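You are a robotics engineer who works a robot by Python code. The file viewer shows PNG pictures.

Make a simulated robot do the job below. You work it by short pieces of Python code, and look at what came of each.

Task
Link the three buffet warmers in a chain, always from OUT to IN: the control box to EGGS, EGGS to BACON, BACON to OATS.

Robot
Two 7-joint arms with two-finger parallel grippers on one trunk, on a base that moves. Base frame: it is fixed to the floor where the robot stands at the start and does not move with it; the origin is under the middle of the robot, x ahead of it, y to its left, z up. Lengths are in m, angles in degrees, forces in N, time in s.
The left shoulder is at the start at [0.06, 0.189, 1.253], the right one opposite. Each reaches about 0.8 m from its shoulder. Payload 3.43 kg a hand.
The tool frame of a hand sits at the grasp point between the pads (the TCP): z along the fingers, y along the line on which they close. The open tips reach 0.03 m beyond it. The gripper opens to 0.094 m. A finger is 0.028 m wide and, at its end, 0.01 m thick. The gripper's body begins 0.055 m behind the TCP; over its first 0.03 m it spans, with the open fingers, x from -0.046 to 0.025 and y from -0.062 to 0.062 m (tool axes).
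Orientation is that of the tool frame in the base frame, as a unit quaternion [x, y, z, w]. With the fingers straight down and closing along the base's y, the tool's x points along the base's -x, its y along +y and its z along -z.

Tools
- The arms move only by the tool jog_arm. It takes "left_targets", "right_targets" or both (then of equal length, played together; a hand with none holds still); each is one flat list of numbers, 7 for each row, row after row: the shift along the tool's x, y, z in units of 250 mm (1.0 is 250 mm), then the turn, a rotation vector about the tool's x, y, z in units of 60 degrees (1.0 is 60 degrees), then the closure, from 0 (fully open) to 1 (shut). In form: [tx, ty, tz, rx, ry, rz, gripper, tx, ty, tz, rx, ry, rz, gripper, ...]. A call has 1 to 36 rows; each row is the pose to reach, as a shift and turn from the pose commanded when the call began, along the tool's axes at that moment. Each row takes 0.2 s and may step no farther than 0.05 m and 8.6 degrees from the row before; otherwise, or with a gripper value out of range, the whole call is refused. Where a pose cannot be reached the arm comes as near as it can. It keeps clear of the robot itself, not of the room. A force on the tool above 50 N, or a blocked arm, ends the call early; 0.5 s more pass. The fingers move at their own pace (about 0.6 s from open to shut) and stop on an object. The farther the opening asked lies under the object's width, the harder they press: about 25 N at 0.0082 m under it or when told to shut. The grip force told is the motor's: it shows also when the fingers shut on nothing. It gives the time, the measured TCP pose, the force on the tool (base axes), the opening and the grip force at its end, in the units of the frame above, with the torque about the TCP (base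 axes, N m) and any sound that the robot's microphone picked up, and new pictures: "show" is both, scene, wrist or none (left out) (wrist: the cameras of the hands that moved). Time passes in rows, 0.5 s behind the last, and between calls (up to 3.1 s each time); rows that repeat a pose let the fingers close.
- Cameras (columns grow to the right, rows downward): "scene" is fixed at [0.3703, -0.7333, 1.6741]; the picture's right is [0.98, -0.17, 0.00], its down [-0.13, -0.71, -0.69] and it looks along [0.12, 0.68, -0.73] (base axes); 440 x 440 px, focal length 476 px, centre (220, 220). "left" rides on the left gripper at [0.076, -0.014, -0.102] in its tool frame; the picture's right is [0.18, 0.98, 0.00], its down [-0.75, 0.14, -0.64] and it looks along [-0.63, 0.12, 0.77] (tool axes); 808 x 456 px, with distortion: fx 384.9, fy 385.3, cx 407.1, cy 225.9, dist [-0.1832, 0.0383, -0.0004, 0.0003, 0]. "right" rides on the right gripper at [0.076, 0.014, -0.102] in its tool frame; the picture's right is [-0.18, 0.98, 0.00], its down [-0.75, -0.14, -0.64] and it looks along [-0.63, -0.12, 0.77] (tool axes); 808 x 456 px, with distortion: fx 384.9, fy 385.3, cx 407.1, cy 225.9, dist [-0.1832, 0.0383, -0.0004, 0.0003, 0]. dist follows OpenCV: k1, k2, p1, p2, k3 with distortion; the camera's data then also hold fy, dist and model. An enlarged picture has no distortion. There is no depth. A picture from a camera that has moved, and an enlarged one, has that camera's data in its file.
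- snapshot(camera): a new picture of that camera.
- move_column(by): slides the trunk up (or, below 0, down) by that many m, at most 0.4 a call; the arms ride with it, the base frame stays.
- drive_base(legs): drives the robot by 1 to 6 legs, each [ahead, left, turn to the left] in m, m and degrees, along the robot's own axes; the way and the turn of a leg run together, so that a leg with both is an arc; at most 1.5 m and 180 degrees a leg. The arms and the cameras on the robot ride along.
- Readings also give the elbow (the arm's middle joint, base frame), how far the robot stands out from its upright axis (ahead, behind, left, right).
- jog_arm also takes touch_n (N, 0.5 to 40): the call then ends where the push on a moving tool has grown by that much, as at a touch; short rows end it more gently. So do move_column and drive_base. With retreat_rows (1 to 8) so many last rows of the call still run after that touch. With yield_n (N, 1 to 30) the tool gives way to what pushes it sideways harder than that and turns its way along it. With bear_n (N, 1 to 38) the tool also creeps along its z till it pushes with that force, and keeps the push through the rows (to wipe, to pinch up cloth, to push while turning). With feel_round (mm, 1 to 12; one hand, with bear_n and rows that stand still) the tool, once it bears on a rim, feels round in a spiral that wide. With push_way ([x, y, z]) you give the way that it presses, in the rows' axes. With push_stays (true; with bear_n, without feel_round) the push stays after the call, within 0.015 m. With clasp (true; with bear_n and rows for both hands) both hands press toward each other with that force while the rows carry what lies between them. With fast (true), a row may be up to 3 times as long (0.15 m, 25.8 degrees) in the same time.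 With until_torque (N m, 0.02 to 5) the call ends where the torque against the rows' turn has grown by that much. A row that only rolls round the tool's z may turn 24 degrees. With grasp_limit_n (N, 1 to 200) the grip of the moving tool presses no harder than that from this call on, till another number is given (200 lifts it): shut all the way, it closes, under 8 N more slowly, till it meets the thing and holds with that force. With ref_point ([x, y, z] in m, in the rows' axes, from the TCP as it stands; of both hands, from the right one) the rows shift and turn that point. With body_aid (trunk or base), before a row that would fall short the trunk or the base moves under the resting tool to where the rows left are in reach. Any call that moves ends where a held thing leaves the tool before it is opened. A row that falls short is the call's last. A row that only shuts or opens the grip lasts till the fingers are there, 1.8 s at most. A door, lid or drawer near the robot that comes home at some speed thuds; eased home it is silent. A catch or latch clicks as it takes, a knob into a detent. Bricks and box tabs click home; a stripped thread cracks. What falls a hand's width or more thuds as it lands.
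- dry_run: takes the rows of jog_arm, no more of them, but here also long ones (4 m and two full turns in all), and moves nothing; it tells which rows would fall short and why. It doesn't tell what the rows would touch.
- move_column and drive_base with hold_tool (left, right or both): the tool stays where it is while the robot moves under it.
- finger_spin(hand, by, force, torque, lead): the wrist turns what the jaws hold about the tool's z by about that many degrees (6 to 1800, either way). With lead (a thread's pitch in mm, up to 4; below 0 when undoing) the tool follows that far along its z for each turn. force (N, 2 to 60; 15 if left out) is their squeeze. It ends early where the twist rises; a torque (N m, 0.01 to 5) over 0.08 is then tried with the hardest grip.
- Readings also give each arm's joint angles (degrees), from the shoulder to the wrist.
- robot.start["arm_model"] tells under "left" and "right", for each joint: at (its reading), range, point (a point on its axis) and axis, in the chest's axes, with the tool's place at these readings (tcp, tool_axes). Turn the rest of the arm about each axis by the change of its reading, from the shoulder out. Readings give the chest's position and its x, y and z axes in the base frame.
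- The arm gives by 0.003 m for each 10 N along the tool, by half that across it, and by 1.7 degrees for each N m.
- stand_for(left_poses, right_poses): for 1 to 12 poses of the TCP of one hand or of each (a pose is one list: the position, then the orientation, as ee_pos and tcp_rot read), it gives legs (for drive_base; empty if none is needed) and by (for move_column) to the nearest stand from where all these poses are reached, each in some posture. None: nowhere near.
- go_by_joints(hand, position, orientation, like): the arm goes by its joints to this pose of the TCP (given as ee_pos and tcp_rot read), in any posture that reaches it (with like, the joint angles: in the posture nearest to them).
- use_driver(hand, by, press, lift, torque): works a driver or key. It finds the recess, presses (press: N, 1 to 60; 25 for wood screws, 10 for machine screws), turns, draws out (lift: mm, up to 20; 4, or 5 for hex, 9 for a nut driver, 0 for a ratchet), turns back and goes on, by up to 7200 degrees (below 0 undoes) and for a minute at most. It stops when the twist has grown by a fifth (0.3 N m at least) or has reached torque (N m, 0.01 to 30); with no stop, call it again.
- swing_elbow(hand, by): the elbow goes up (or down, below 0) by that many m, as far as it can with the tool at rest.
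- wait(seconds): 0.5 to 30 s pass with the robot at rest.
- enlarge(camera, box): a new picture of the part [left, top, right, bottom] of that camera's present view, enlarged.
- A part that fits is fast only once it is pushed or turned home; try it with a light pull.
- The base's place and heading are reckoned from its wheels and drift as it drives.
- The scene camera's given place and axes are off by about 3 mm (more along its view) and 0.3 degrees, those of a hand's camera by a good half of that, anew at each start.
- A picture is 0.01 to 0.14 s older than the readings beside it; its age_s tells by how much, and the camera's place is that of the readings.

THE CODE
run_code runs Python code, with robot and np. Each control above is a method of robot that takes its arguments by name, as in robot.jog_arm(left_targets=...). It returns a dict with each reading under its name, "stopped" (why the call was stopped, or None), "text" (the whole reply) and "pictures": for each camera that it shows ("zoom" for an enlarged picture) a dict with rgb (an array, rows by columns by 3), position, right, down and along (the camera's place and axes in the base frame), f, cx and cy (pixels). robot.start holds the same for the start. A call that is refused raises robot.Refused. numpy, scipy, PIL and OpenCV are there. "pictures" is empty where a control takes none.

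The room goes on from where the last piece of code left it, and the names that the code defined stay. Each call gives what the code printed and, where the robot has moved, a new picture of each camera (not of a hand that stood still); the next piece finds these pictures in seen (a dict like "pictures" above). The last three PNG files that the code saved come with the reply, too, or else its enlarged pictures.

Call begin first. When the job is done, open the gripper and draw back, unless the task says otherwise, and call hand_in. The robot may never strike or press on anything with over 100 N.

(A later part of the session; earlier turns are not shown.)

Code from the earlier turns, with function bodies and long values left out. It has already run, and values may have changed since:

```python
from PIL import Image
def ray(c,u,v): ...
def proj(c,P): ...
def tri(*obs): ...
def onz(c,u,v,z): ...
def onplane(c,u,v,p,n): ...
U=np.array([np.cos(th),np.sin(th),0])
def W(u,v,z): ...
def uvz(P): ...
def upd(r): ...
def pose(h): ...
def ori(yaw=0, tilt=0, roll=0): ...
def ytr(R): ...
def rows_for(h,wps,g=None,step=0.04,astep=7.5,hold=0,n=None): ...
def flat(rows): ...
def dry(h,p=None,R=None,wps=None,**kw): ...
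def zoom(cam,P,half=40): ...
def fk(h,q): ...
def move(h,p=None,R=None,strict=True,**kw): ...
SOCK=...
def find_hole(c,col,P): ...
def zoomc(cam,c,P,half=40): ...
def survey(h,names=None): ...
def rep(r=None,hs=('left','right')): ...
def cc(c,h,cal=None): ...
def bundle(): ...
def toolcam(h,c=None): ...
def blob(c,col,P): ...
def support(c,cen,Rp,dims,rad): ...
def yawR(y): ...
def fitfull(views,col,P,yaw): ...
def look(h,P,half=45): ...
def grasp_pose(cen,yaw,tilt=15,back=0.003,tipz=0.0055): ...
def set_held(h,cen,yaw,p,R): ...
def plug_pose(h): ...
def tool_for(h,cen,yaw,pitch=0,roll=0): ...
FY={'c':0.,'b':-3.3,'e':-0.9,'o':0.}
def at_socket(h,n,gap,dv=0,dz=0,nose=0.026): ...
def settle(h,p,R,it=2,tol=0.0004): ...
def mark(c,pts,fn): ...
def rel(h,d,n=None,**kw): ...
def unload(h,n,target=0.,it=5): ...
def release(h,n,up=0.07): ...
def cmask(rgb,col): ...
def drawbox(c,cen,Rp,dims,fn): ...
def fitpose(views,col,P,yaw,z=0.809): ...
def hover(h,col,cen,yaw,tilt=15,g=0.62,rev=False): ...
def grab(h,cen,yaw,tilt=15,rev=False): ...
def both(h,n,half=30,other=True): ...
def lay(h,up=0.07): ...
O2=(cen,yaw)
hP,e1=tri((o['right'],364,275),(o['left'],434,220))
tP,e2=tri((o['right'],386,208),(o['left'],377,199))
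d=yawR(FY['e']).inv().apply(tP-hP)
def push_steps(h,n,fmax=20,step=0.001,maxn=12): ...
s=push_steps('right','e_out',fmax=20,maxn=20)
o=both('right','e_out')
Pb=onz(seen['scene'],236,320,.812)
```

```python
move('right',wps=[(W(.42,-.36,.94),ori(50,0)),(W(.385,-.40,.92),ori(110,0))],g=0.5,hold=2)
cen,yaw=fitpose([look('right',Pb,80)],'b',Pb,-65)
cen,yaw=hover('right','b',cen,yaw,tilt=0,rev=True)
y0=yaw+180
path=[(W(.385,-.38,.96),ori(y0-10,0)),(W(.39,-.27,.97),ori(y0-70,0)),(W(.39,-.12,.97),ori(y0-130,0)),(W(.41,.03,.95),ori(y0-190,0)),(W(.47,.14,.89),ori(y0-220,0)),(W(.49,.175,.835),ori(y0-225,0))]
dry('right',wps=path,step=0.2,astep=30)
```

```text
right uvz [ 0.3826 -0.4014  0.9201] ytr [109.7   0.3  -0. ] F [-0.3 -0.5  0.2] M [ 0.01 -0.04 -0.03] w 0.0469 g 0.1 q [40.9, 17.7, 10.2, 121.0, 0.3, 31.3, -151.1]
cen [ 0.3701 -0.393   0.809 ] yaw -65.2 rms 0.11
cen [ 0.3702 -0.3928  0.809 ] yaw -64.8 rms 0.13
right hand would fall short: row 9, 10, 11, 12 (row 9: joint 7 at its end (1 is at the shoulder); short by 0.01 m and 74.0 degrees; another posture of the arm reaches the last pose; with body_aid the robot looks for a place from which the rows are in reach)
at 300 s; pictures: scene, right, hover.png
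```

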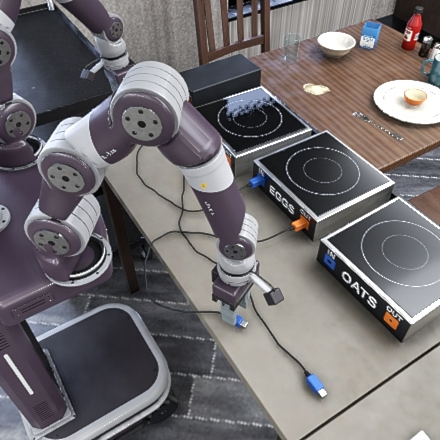

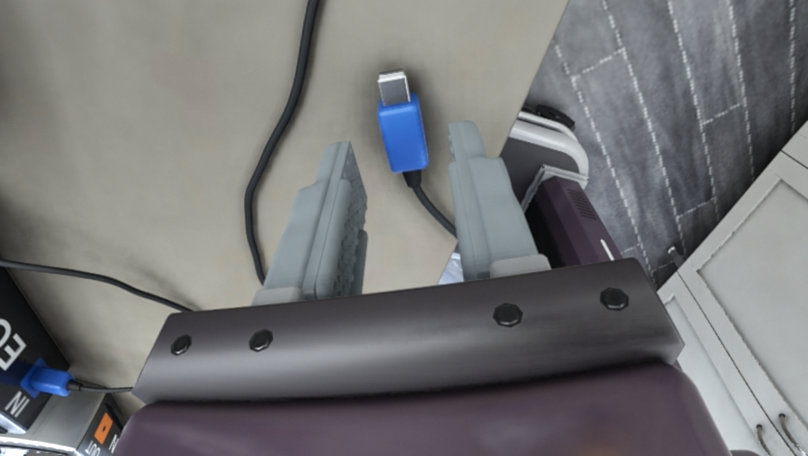

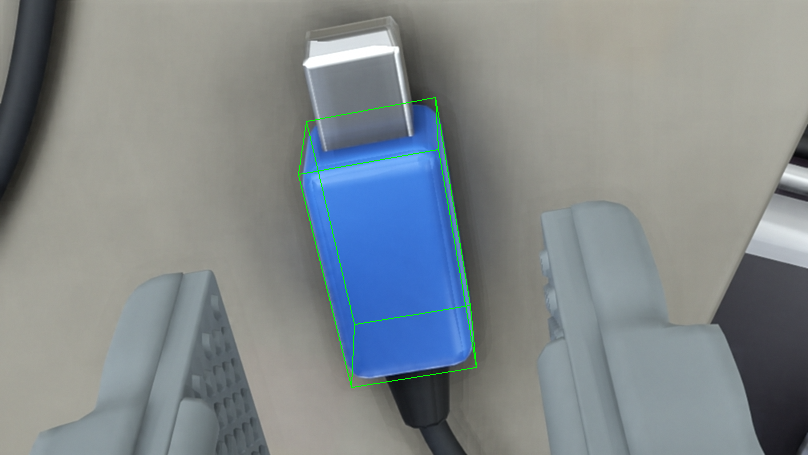

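```python
grab('right',cen,yaw,tilt=0,rev=True)
rel('right',[0.005,0,0.04],step=0.008,quiet=True)
move('right',wps=path[:1],step=0.012,astep=4)
move('right',wps=path[1:2],step=0.012,astep=4)
Image.fromarray(robot.snapshot(camera='scene')['pictures']['scene']['rgb']).save('s1.png')
move('right',wps=path[2:3],step=0.012,astep=4,hold=1)
```

```text
right uvz [ 0.3694 -0.393   0.8321] ytr [115.   -0.1   0.2] F [ 0.2 -0.2 -0.1] M [ 0.03  0.01 -0.01] w 0.031 g 0.0 q [41.2, 27.0, 18.8, 120.7, -0.8, 13.7, -155.6]
right uvz [ 0.3695 -0.3929  0.8322] ytr [115.4   0.    0.3] F [ 0.2 -0.1  0.3] M [ 0.01 -0.02  0.03] w 0.0173 g 24.3 q [41.2, 27.0, 18.8, 120.7, -0.8, 13.8, -156.0]
held [0.0002 0.     0.0232]
right uvz [ 0.3849 -0.3807  0.9603] ytr [105.    0.   -0.4] F [-1.  -0.8 -0.4] M [-0.01 -0.01  0.  ] w 0.0173 g 25.0 q [38.1, 10.9, 8.6, 122.7, 0.5, 37.6, -143.7]
right uvz [ 0.3899 -0.2685  0.9695] ytr [45.2  0.1  0.1] F [ 0.2 -0.7  0. ] M [-0.04 -0.01  0.03] w 0.0173 g 24.8 q [17.6, 2.0, 10.1, 131.2, 0.1, 36.8, -63.0]
right uvz [ 0.3904 -0.1209  0.9696] ytr [-14.9  -0.2  -0.6] F [0.3 0.2 0.6] M [-0.   -0.03  0.  ] w 0.0173 g 24.6 q [-15.6, 1.2, 10.9, 131.1, -0.5, 37.2, 30.6]
at 315 s; pictures: scene, right, s1.png
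```

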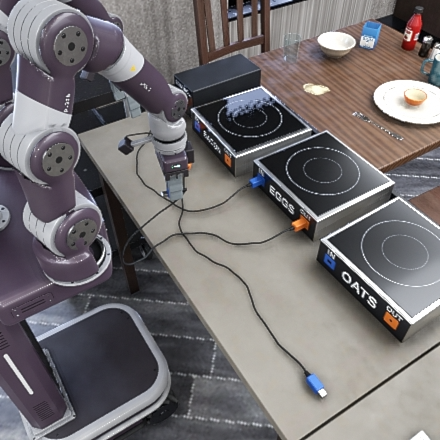

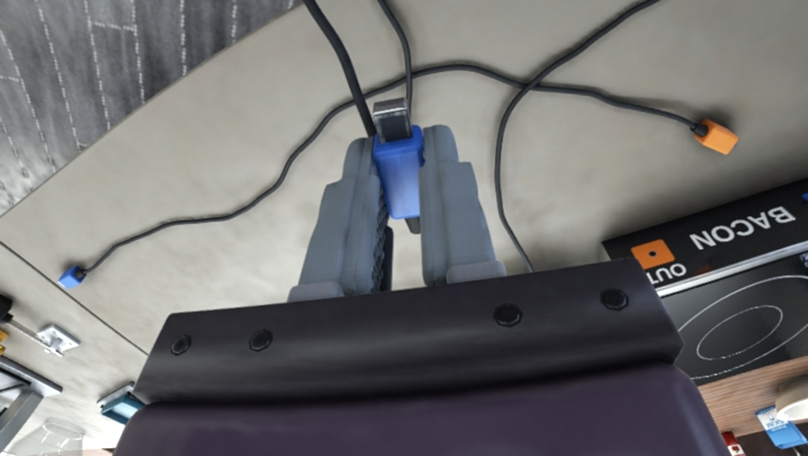

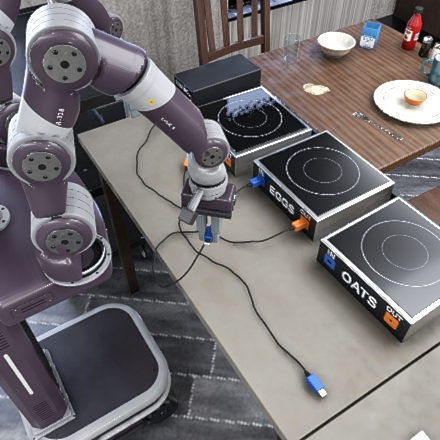

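```python
move('left',W(.40,.46,1.0),ori(0,5),quiet=True)
move('right',wps=path[3:4],step=0.012,astep=4,hold=1)
Image.fromarray(robot.snapshot(camera='scene')['pictures']['scene']['rgb']).save('s1.png')
move('right',wps=[(W(.46,.14,.895),ori(y0-215,0))],step=0.012,astep=4,hold=1)
```

```text
right uvz [0.4097 0.0305 0.9507] ytr [-74.7  -0.3   0. ] F [ 0.4  0.2 -0.3] M [-0.01 -0.04 -0.03] w 0.0173 g 25.4 q [-38.9, 16.7, 10.4, 113.5, 0.3, 39.2, 113.2]
right uvz [0.4611 0.1386 0.8928] ytr [-100.    -0.1    0.2] F [-0.2  0.2  0.2] M [-0.02  0.02  0.03] w 0.0173 g 25.3 q [-45.5, 40.0, 7.4, 87.9, 0.0, 44.4, 145.4]
at 324 s; pictures: scene, right, left, s1.png
```

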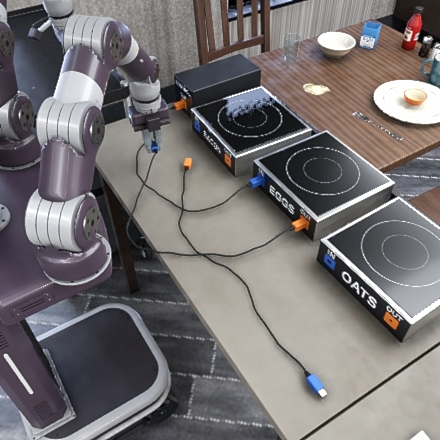

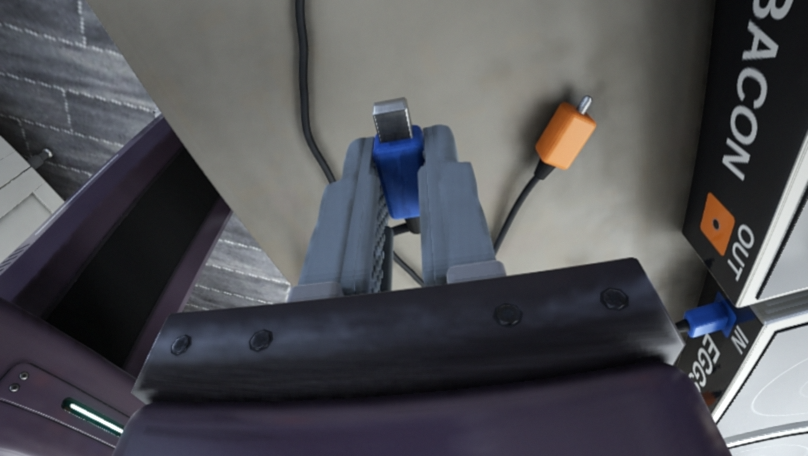

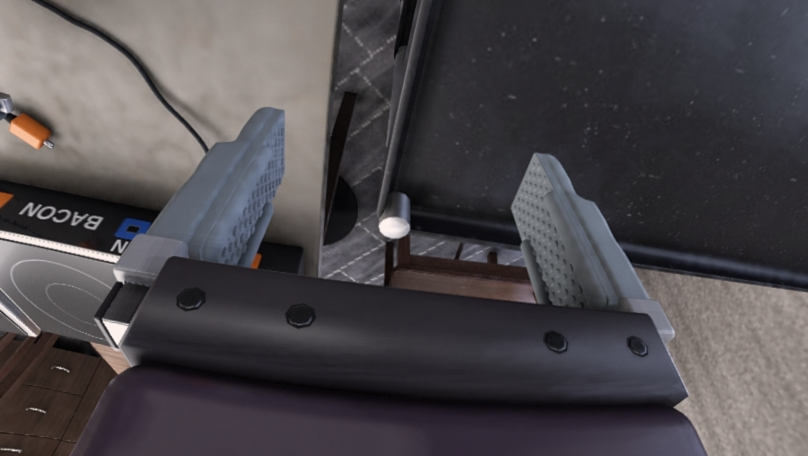

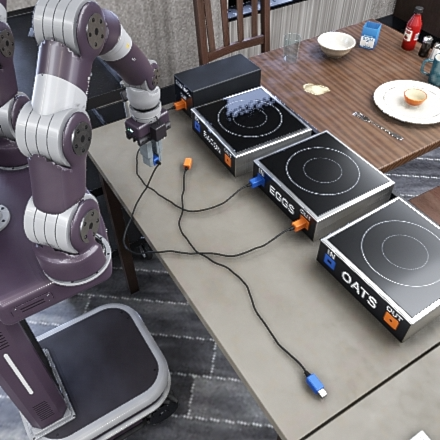

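```python
move('right',wps=[(W(.495,.175,.86),ori(-115,0)),(W(.497,.178,.842),ori(-115,0))],step=0.008,astep=4,hold=1)
lay('right',up=0.04)
move('right',wps=[(W(.46,.10,.90),ori(-95,3)),(W(.45,-.05,.94),ori(-40,5))],quiet=True)
move('right',W(.47,-.22,.95),ori(0,5),quiet=True)
Pb=W(.497,.178,.809)
move('left',wps=[(W(.45,.28,.95),ori(30,8)),(W(.48,.15,.93),ori(62,10))],g=0.5,hold=2)
cen,yaw=fitpose([look('left',Pb,80)],'b',Pb,65)
cen,yaw=hover('left','b',cen,yaw)
```

```text
right uvz [0.4973 0.1773 0.8432] ytr [-115.1    0.1    0.1] F [-0.1  0.2 -0.1] M [-0.03 -0.02 -0.01] w 0.0173 g 24.7 q [-45.8, 55.6, 4.7, 71.4, -0.2, 48.2, 160.8]
right uvz [0.498  0.1774 0.8324] ytr [-115.1    0.1    0.1] F [ 0.3 -0.2 -0.9] M [-0.03 -0.03  0.01] w 0.0173 g 25.0 q [-45.8, 56.7, 5.1, 71.0, -0.2, 47.1, 160.9]
right uvz [0.4984 0.1778 0.8717] ytr [-115.1    0.1    0.1] F [ 0.1 -0.6  0.6] M [ 0.02 -0.01 -0.03] w 0.0359 g 0.0 q [-45.8, 52.7, 3.8, 71.9, -0.1, 51.4, 160.8]
left uvz [0.4784 0.1508 0.9294] ytr [61.6 10.1  0.3] F [ 0.  -0.2 -0.1] M [ 0.   -0.02  0.01] w 0.0465 g 0.1 q [-12.0, 7.6, 28.2, 108.3, -17.5, 34.5, 88.0]
cen [0.497  0.1797 0.8089] yaw 65.3 rms 0.16
cen [0.4968 0.1798 0.809 ] yaw 65.1 rms 0.07
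at 341 s; pictures: scene, right, left, hover.png
```

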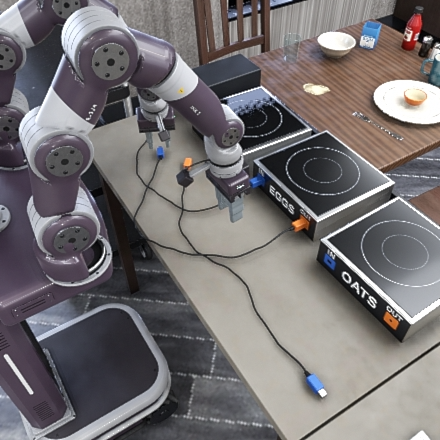

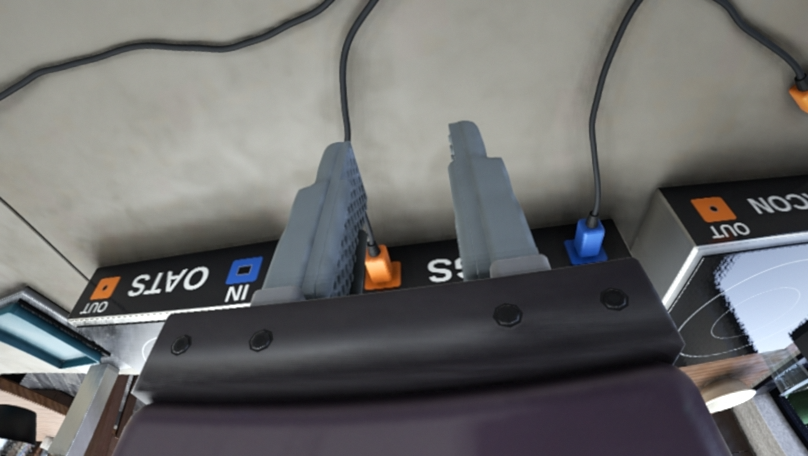

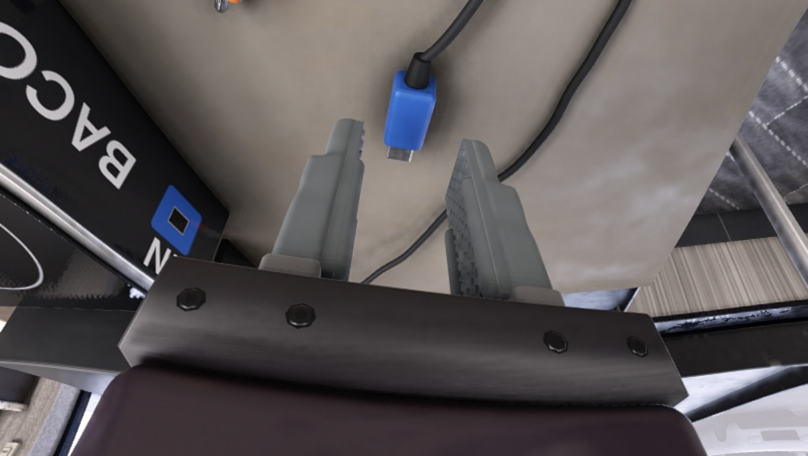

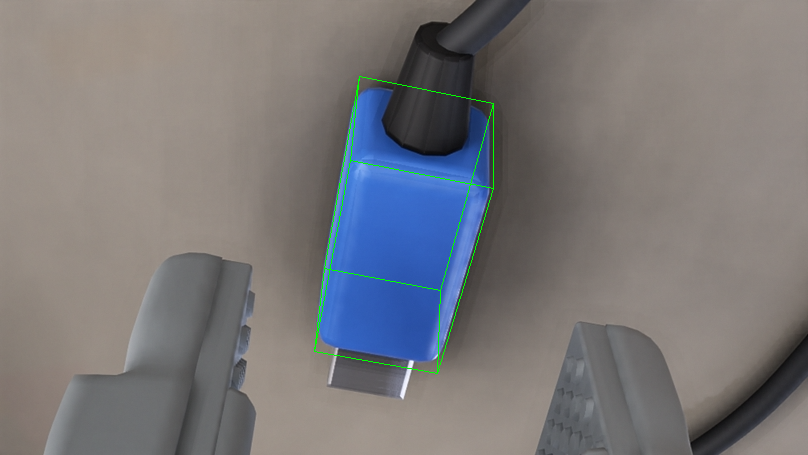

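```python
grab('left',cen,yaw)
rel('left',[0.003,0.002,0.03],step=0.008,quiet=True)
move('left',wps=[(W(.54,.19,.872),ori(35,15)),(W(.572,.202,.866),ori(-3.3,15))],step=0.012,astep=4,hold=1)
move('right',wps=[(W(.50,-.12,.95),ori(30,12)),(W(.52,-.03,.935),ori(60,22))],g=0.0,step=0.03,astep=6,hold=2)
p,R=at_socket('left','b_in',0.004,nose=0.0275);print(uvz(p),ytr(R));settle('left',p,R,it=0)
o=both('left','b_in')
```

```text
left uvz [0.4924 0.1698 0.8353] ytr [65.2 15.  -0.2] F [-0.  -0.1  0.1] M [-0.01  0.   -0.04] w 0.0317 g 0.1 q [-11.3, 17.0, 41.0, 99.5, -39.1, 23.5, 112.9]
left uvz [0.493  0.17   0.8352] ytr [65.2 15.  -0.2] F [-0.  -0.3  0.2] M [ 0.03 -0.04  0.03] w 0.0168 g 25.0 q [-11.2, 17.2, 41.0, 99.4, -39.2, 23.5, 112.9]
held [-0.0034  0.      0.0281]
left uvz [0.5714 0.2009 0.8657] ytr [-3.4 15.1  0.3] F [ 0.6 -0.   0.1] M [0.   0.03 0.  ] w 0.0168 g 25.2 q [2.4, 29.7, 17.2, 104.5, 4.9, 13.6, -10.2]
right uvz [ 0.52   -0.029   0.9354] ytr [59.8 22.   0.1] F [ 0.4 -0.  -0.2] M [0. 0. 0.] w 0.0937 g 0.2 q [-15.5, 15.0, 23.4, 105.6, 38.7, 24.8, -78.4]
[0.5918 0.2025 0.8623] [-3.3    14.9574 -0.1868]
left uvz [0.593  0.2031 0.862 ] ytr [-3.3 14.7 -0.3] F [ 0.1 -0.2 -0.2] M [-0.01 -0.01  0.03] w 0.0168 g 24.8 q [2.7, 33.7, 16.1, 99.5, 5.9, 16.1, -11.4]
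tip-socket [-3.   0.7 -0.5]
at 354 s; pictures: scene, right, left, m_left.png, m_right.png
```

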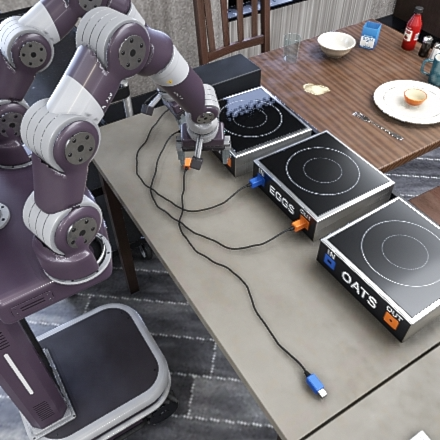

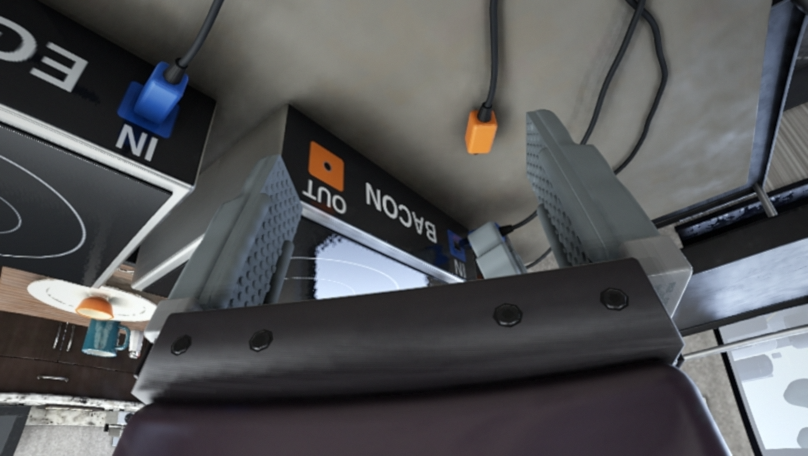

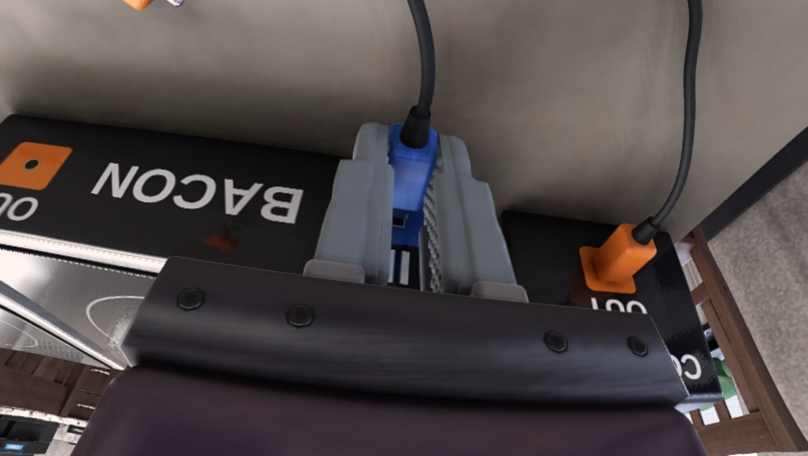

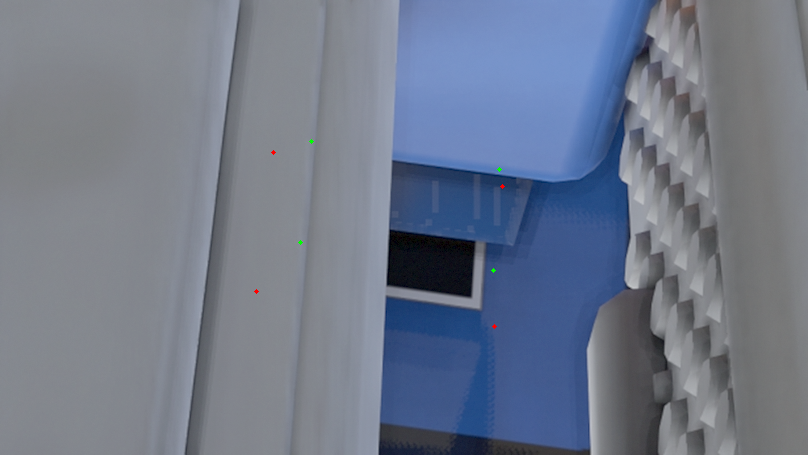

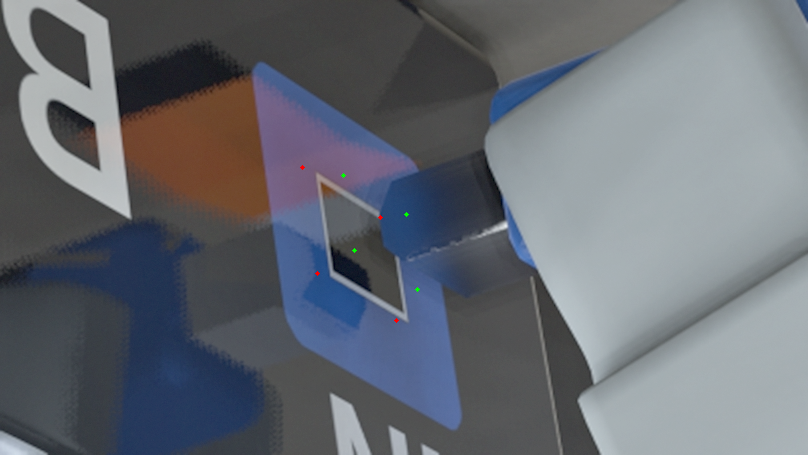

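```python
hP,e1=tri((o['left'],481,310),(o['right'],409,322));tP,e2=tri((o['left'],512,245),(o['right'],468,297))
d=yawR(FY['b']).inv().apply(tP-hP);print(e1,e2,d*1000)
rel('left',[-d[0]-0.0022,-0.0013-d[1],-0.0014-d[2]],n='b_in',step=0.002,hold=3)
o=both('left','b_in')
```

```text
[0.0004, 0.0004] [0.0003, 0.0003] [-5.8559  0.7621 -0.7746]
left uvz [0.5973 0.201  0.8616] ytr [-3.3 14.6 -0.3] F [-0.1  0.2 -0.2] M [-0.    0.02  0.03] w 0.0168 g 25.7 q [2.4, 34.4, 15.8, 98.6, 5.4, 16.7, -10.5]
tip-socket [ 1.4 -1.1 -0.9]
at 356 s; pictures: scene, left, m_left.png, m_right.png
```

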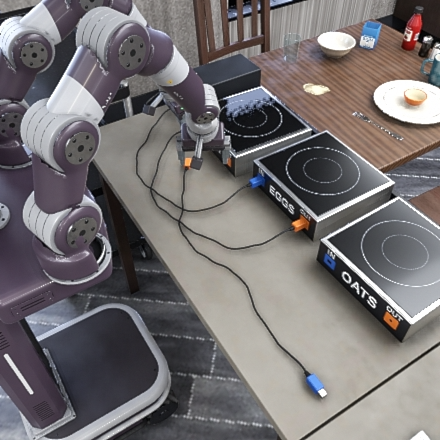

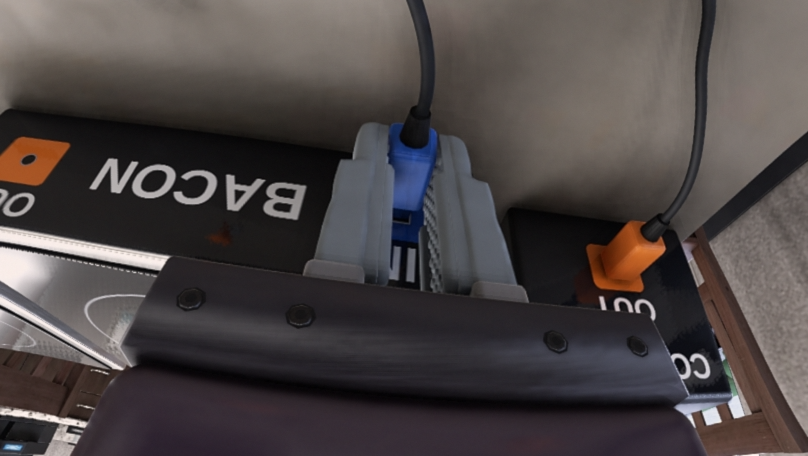

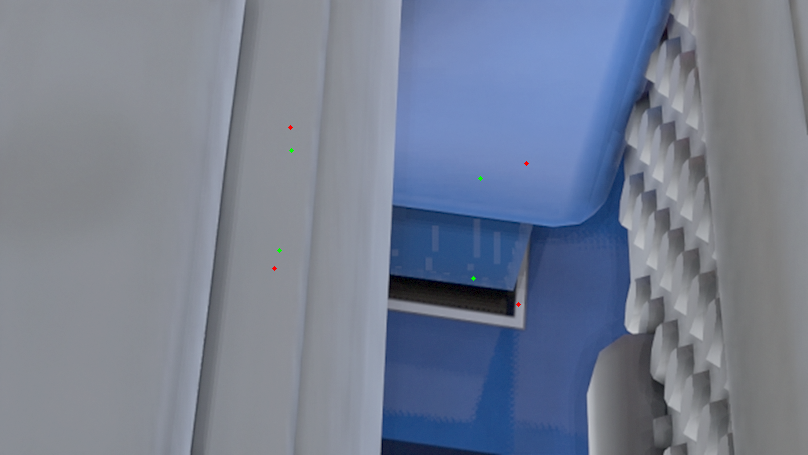

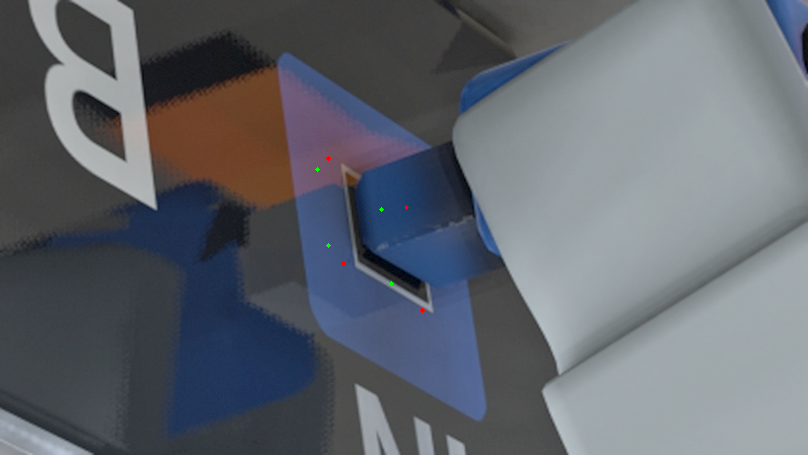

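```python
rel('left',[0,-0.0003,0],n='b_in',hold=1,quiet=True)
r=rel('left',[0.012,0,0],n='b_in',step=0.001,touch_n=5,hold=2)
s=push_steps('left','b_in',fmax=20,maxn=20);print(s)
o=both('left','b_in')
```

```text
STOPPED: stopped in row 7 (left hand): the force on the tool changed by as much as was asked; the commanded pose now lies on the row's line, as far along as the tool got
  | stopped in row 7 (left hand) the force on the tool changed by as much as was asked; the commanded pose now lies on the row's line, as far along as the tool got
left uvz [0.6018 0.2    0.8627] ytr [-3.1 14.3 -0.2] F [-0.8  0.2 -0.8] M [-0.01  0.05  0.01] w 0.0168 g 25.3 q [2.2, 35.2, 15.3, 97.4, 4.8, 17.8, -9.7]
0 [0.6016 0.2    0.8625] [-2.9 14.6 -0.4] [-0.8  1.1 -0.4] 
1 [0.6022 0.1999 0.8626] [-2.9 14.5 -0.4] [-3.9  3.2  0.5] 
2 [0.6022 0.2003 0.8624] [-2.9 14.5 -0.4] [-4.3  2.1  1. ] 
3 [0.6025 0.2004 0.8624] [-3.2 14.4 -0.4] [-5.3  1.8  1.2] 
4 [0.6026 0.2009 0.863 ] [-3.2 14.3 -0.4] [-6.5  0.4  1.4] 
5 [0.603  0.2007 0.8629] [-3.  14.4 -0.3] [-7.4  0.4  1.6] 
6 [0.6055 0.2004 0.8619] [-3.  14.3 -0.4] [-8.9  1.1  2.2] 
7 [0.606  0.2004 0.862 ] [-3.  14.2 -0.3] [-10.8   0.6   2. ] 
8 [0.6043 0.1995 0.8625] [-3.  14.1 -0.3] [-11.4   0.3   2.3] 
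9 [0.6054 0.1999 0.8627] [-3.2 14.1 -0.3] [-13.5  -0.3   2.8] 
10 [0.6069 0.2009 0.8622] [-3.  14.2 -0.2] [-10.3  -0.2   1.7] snap
11 [0.6091 0.1999 0.8639] [-3.  14.1 -0.2] [-10.3   0.1   0.4] 
12 [0.6098 0.2002 0.8643] [-3.  14.2 -0.2] [-11.2   0.6   2.4] 
13 [0.61   0.2002 0.8644] [-3.  14.1 -0.3] [-12.9   1.7   0.5] 
14 [0.61   0.2002 0.8644] [-3.2 14.1 -0.3] [-14.2   0.3   2.4] 
15 [0.6101 0.2003 0.8645] [-3.3 13.7 -0.3] [-15.9   0.7   0.9] 
16 [0.6101 0.2004 0.8645] [-3.3 13.7 -0.3] [-18.5   0.2   3.3] 
True
tip-socket [13.8 -1.1  1.3]
at 374 s; pictures: scene, left, m_left.png, m_right.png
```

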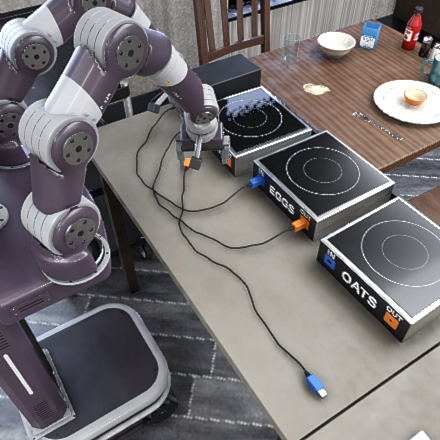

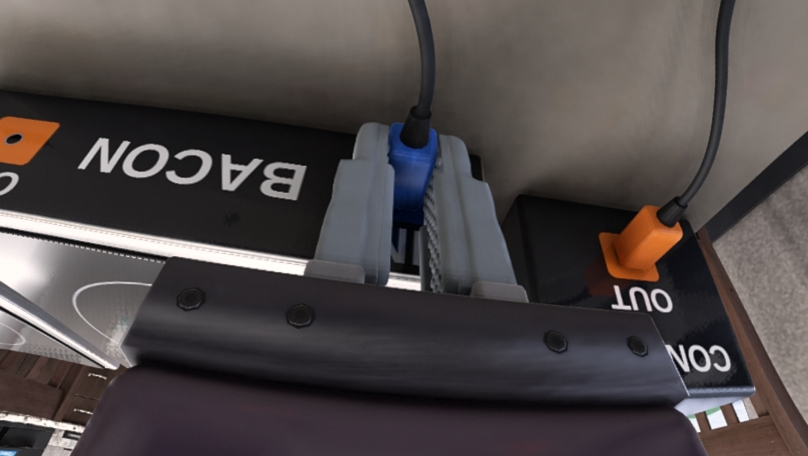

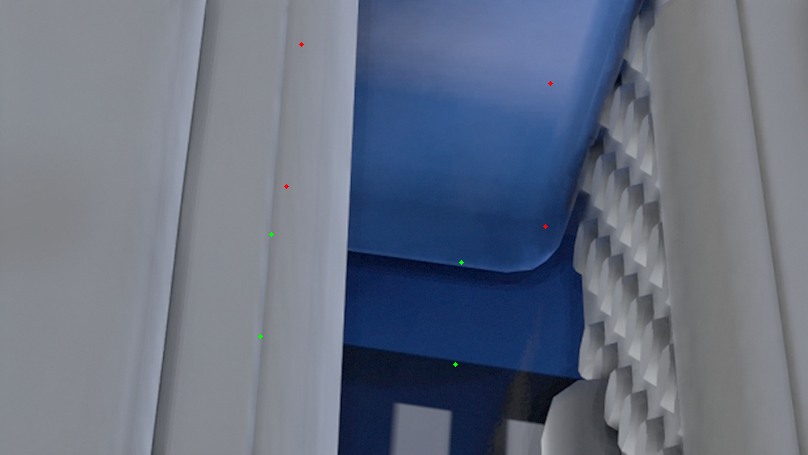

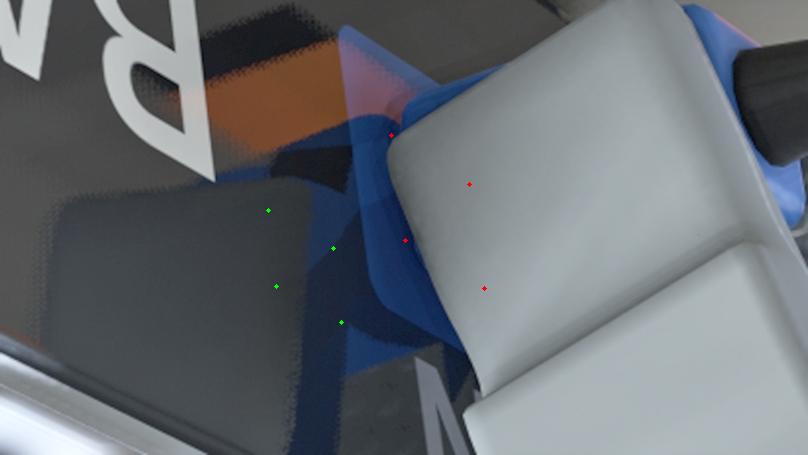

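```python
unload('left','b_in',target=2.5,it=4)
unload('left','b_in',it=3)
release('left','b_in')
a=look('right',SOCK['b_in']-U*0.015,32);Image.fromarray(a['rgb']).save('seat.png')
move('right',W(.51,-.22,.935),ori(58,22),quiet=True)
move('left',W(.53,.10,.93),ori(40,15),quiet=True)
cen,yaw=hover('left','o',*O2)
```

```text
F [-19.    0.7   3.2] [0.6101 0.2004 0.8645]
  F [-10.3  -0.5   0. ] [0.61   0.2004 0.8643]
  F [-0.   0.1 -2.6] [0.6098 0.2003 0.864 ]
  F [ 3.2 -1.2 -3.6] [0.6097 0.2003 0.864 ]
  F [ 2.   1.8 -0.8] [0.6096 0.2002 0.8638]
  F [ 0.8  0.4 -0.2] [0.6096 0.2002 0.8639]
left uvz [0.5784 0.202  0.9311] ytr [-3.1 14.9 -0.3] F [-0.3 -1.1  0.1] M [-0.01 -0.01  0.  ] w 0.0358 g 0.0 q [2.7, 23.9, 13.4, 103.8, 4.2, 24.0, -9.2]
cen [0.5382 0.0943 0.809 ] yaw 49.1 rms 0.07
at 389 s; pictures: scene, right, left, seat.png, hover.png
```

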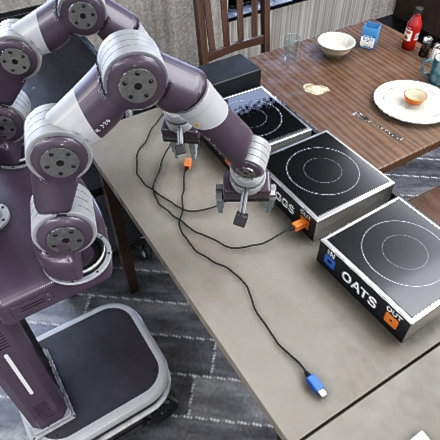

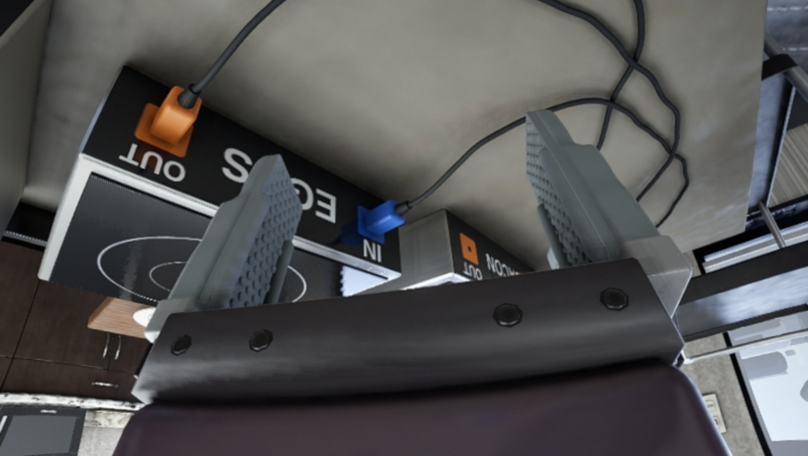

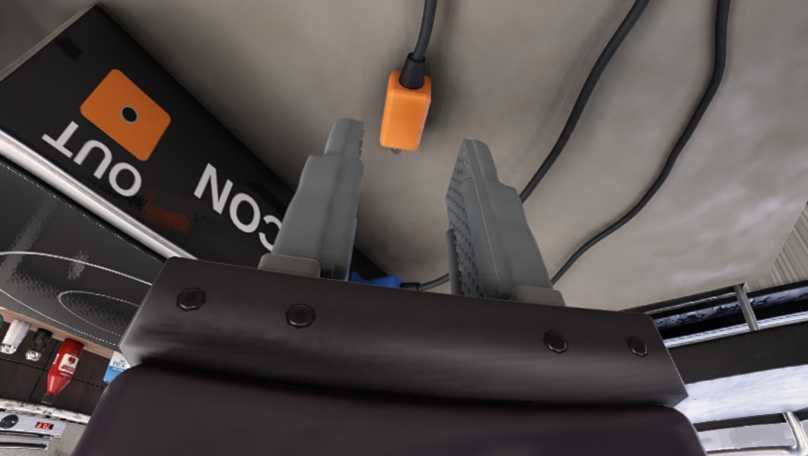

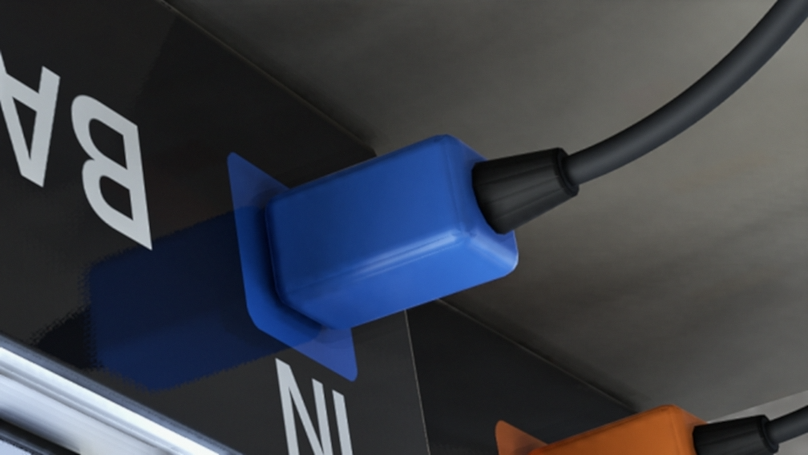

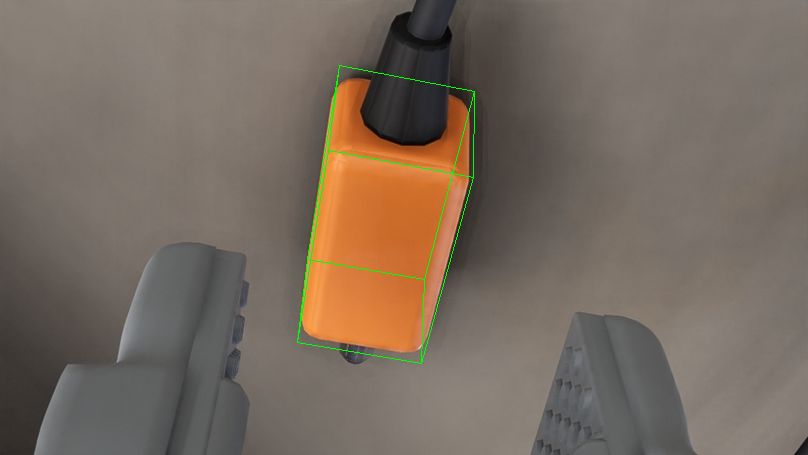

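```python
grab('left',cen,yaw)
rel('left',[0.003,0.0,0.028],step=0.008,quiet=True)
move('left',wps=[(W(.56,.023,.863),ori(-3.3,15))],step=0.01,astep=4,hold=1)
p,R=at_socket('left','b_out',0.004,nose=0.0235);print(uvz(p),ytr(R));settle('left',p,R,it=0)
o=both('left','b_out')
```

```text
left uvz [0.5317 0.0888 0.8361] ytr [48.8 14.6 -0.3] F [0.2 0.1 0. ] M [-0.01  0.02 -0.01] w 0.031 g 0.1 q [-21.2, 30.1, 27.1, 96.9, -35.0, 24.4, 102.0]
left uvz [0.5315 0.0869 0.8347] ytr [48.8 14.6 -0.3] F [-0.4  0.1  0.3] M [-0.01 -0.01 -0.02] w 0.0169 g 25.3 q [-21.2, 30.2, 27.1, 96.8, -35.1, 24.5, 102.0]
held [-0.0032  0.      0.0274]
left uvz [0.5602 0.0218 0.863 ] ytr [-3.1 15.4  0. ] F [ 0.2  0.7 -0.4] M [ 0.03 -0.03  0.04] w 0.0169 g 25.6 q [-23.9, 33.4, 16.7, 99.2, -19.3, 17.0, 38.8]
[0.5858 0.0226 0.8618] [-3.3    14.6263 -0.3046]
left uvz [0.586  0.0216 0.8628] ytr [-3.5 14.5 -0.2] F [0.2 0.  0. ] M [0.04 0.01 0.01] w 0.0169 g 25.0 q [-22.2, 38.0, 13.6, 94.1, -12.8, 21.0, 30.3]
tip-socket [-4.9 -1.1  1. ]
at 399 s; pictures: scene, left, m_left.png, m_right.png
```

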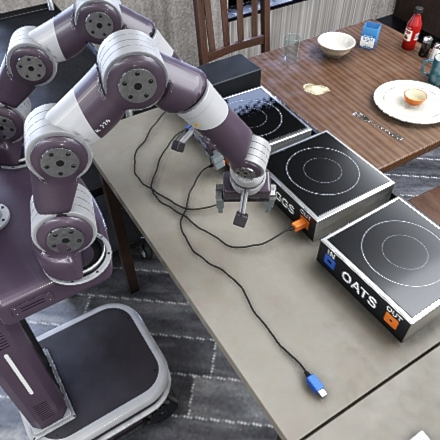

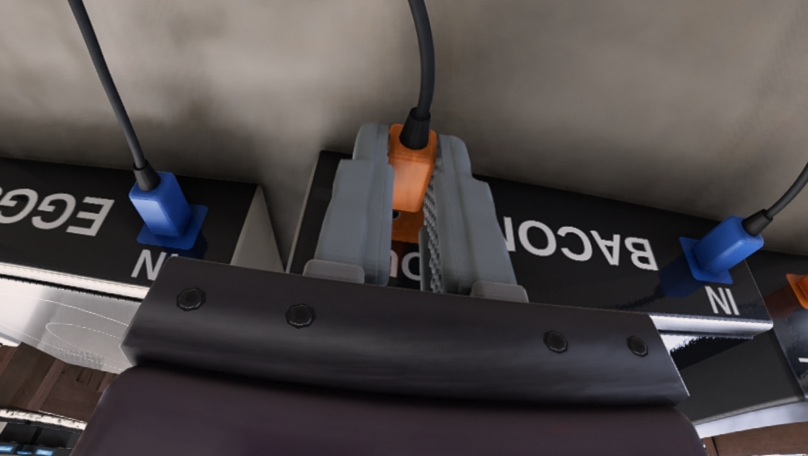

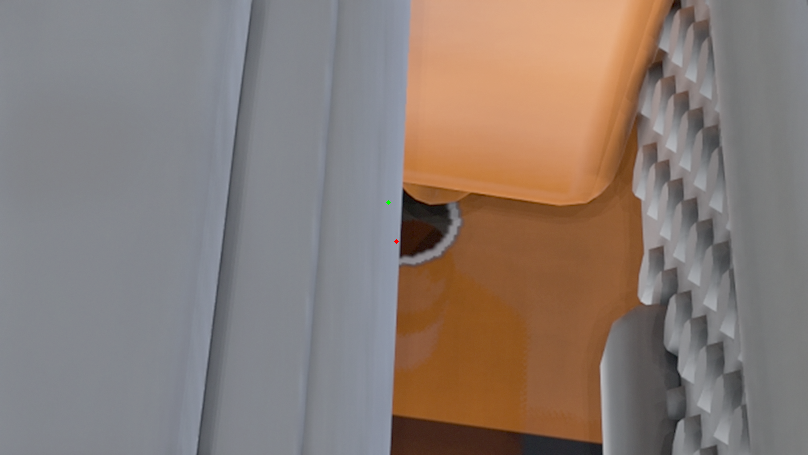

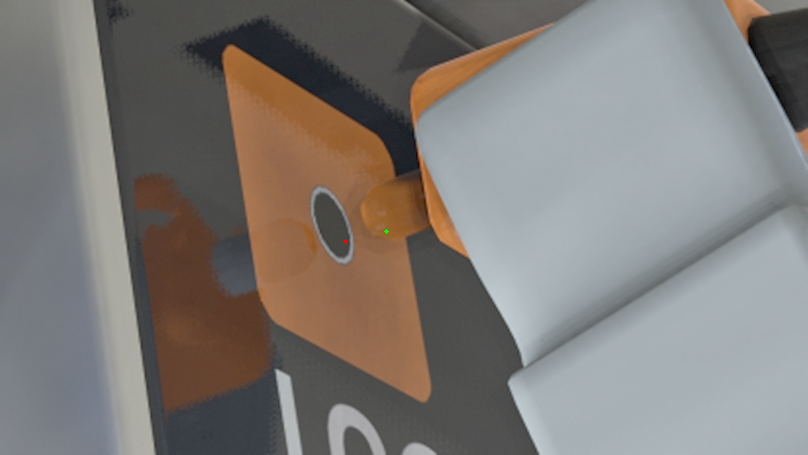

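```python
hP,e1=tri((o['left'],405,220),(o['right'],332,224));tP,e2=tri((o['left'],440,160),(o['right'],391,208))
d=yawR(FY['b']).inv().apply(tP-hP);print(e1,e2,d*1000)
rel('left',[-d[0]-0.0035,-d[1],-d[2]],n='b_out',step=0.002,hold=3)
o=both('left','b_out')
```

```text
[0.0001, 0.0001] [0.0002, 0.0002] [-5.7406  1.2084 -0.1941]
left uvz [0.5876 0.0218 0.8622] ytr [-3.5 14.5 -0.2] F [ 0.2 -0.2 -0.1] M [0.03 0.02 0.04] w 0.0169 g 25.2 q [-22.2, 38.3, 13.4, 93.6, -12.7, 21.3, 30.2]
tip-socket [-3.3 -0.8  0.4]
at 400 s; pictures: scene, m_left.png, m_right.png
```

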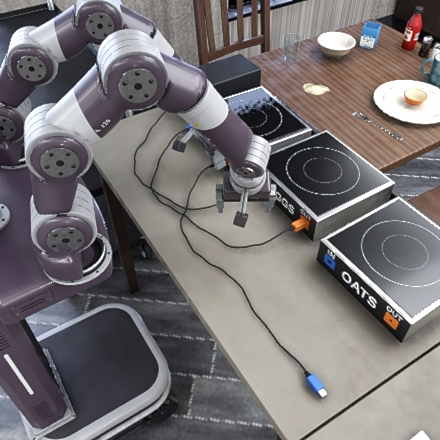

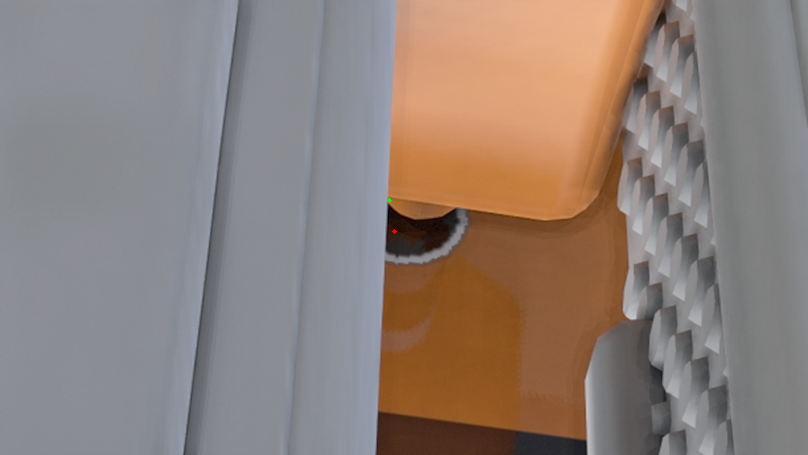

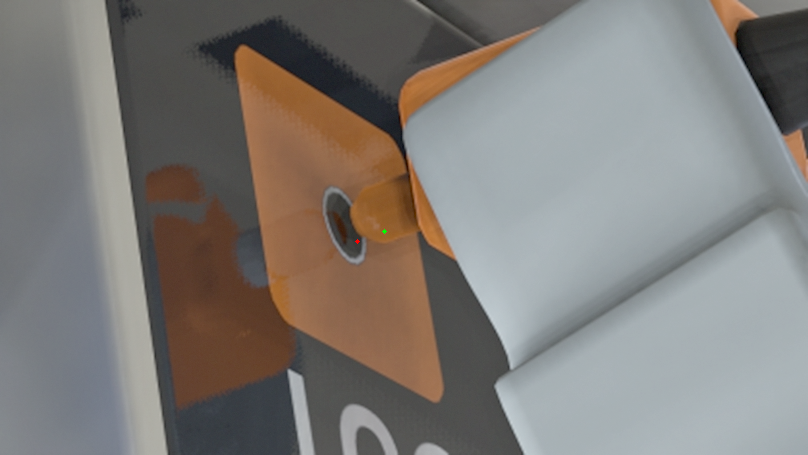

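```python
r=rel('left',[0.012,-0.0001,0],n='b_out',step=0.001,touch_n=5,hold=2)
s=push_steps('left','b_out',fmax=20,maxn=22);print(s)
o=both('left','b_out')
```

```text
STOPPED: stopped in row 2 (left hand): the force on the tool changed by as much as was asked; the commanded pose now lies on the row's line, as far along as the tool got
  | stopped in row 2 (left hand) the force on the tool changed by as much as was asked; the commanded pose now lies on the row's line, as far along as the tool got
left uvz [0.5887 0.0206 0.8627] ytr [-3.5 14.5 -0.2] F [-0.2 -0.6 -0.4] M [-0.01 -0.01 -0.01] w 0.0169 g 24.5 q [-22.2, 38.5, 13.3, 93.4, -12.5, 21.5, 30.0]
0 [0.5889 0.0207 0.8628] [-3.7 14.4 -0.1] [-1.3 -2.1 -0.2] 
1 [0.5898 0.0211 0.8622] [-3.6 14.5 -0.1] [-2.2 -1.2  1.5] 
2 [0.5903 0.021  0.8622] [-3.6 14.5 -0.1] [-3.1 -1.7  2.3] 
3 [0.5906 0.0214 0.862 ] [-3.5 14.2  0.1] [-3.9 -0.3  1. ] 
4 [0.591  0.0214 0.8621] [-3.5 14.2  0.1] [-4.4 -0.4  1.1] 
5 [0.5917 0.0204 0.8632] [-3.5 14.2  0.1] [-6.2  0.5  2.2] 
6 [0.5921 0.0204 0.8632] [-3.3 14.  -0. ] [-7.   0.4  2.4] 
7 [0.593  0.0218 0.8631] [-3.4 13.8 -0.1] [-8.9 -0.4  2.8] 
8 [0.5932 0.0218 0.8631] [-3.4 13.8 -0.1] [-9.5 -1.   2.6] 
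9 [0.5934 0.0219 0.8623] [-3.3 13.9 -0. ] [-10.9   0.1   3. ] 
10 [0.5939 0.0219 0.8624] [-3.5 13.6 -0.2] [-11.7  -2.    0.9] 
11 [0.5945 0.0207 0.863 ] [-3.4 13.4 -0. ] [-13.2  -1.3   0.4] 
12 [0.5982 0.021  0.8627] [-3.2 13.5  0. ] [-10.1   0.3  -0.2] snap
13 [0.5993 0.0203 0.8629] [-3.2 13.5  0. ] [-10.5   0.1   0. ] 
14 [0.5993 0.0203 0.8629] [-3.3 13.6  0. ] [-11.8   0.4   1.9] 
15 [0.5993 0.0204 0.8629] [-3.3 13.6  0. ] [-12.2  -0.1   1.9] 
16 [0.5994 0.0204 0.8629] [-3.4 13.5  0.1] [-14.5  -1.3   2.6] 
17 [0.5995 0.0203 0.8629] [-3.4 13.4 -0. ] [-16.9  -0.2   3. ] 
18 [0.5996 0.0204 0.863 ] [-3.4 13.5  0.1] [-19.7  -0.7   2.9] 
True
tip-socket [ 8.3 -1.3  0.6]
at 418 s; pictures: scene, left, m_left.png, m_right.png
```

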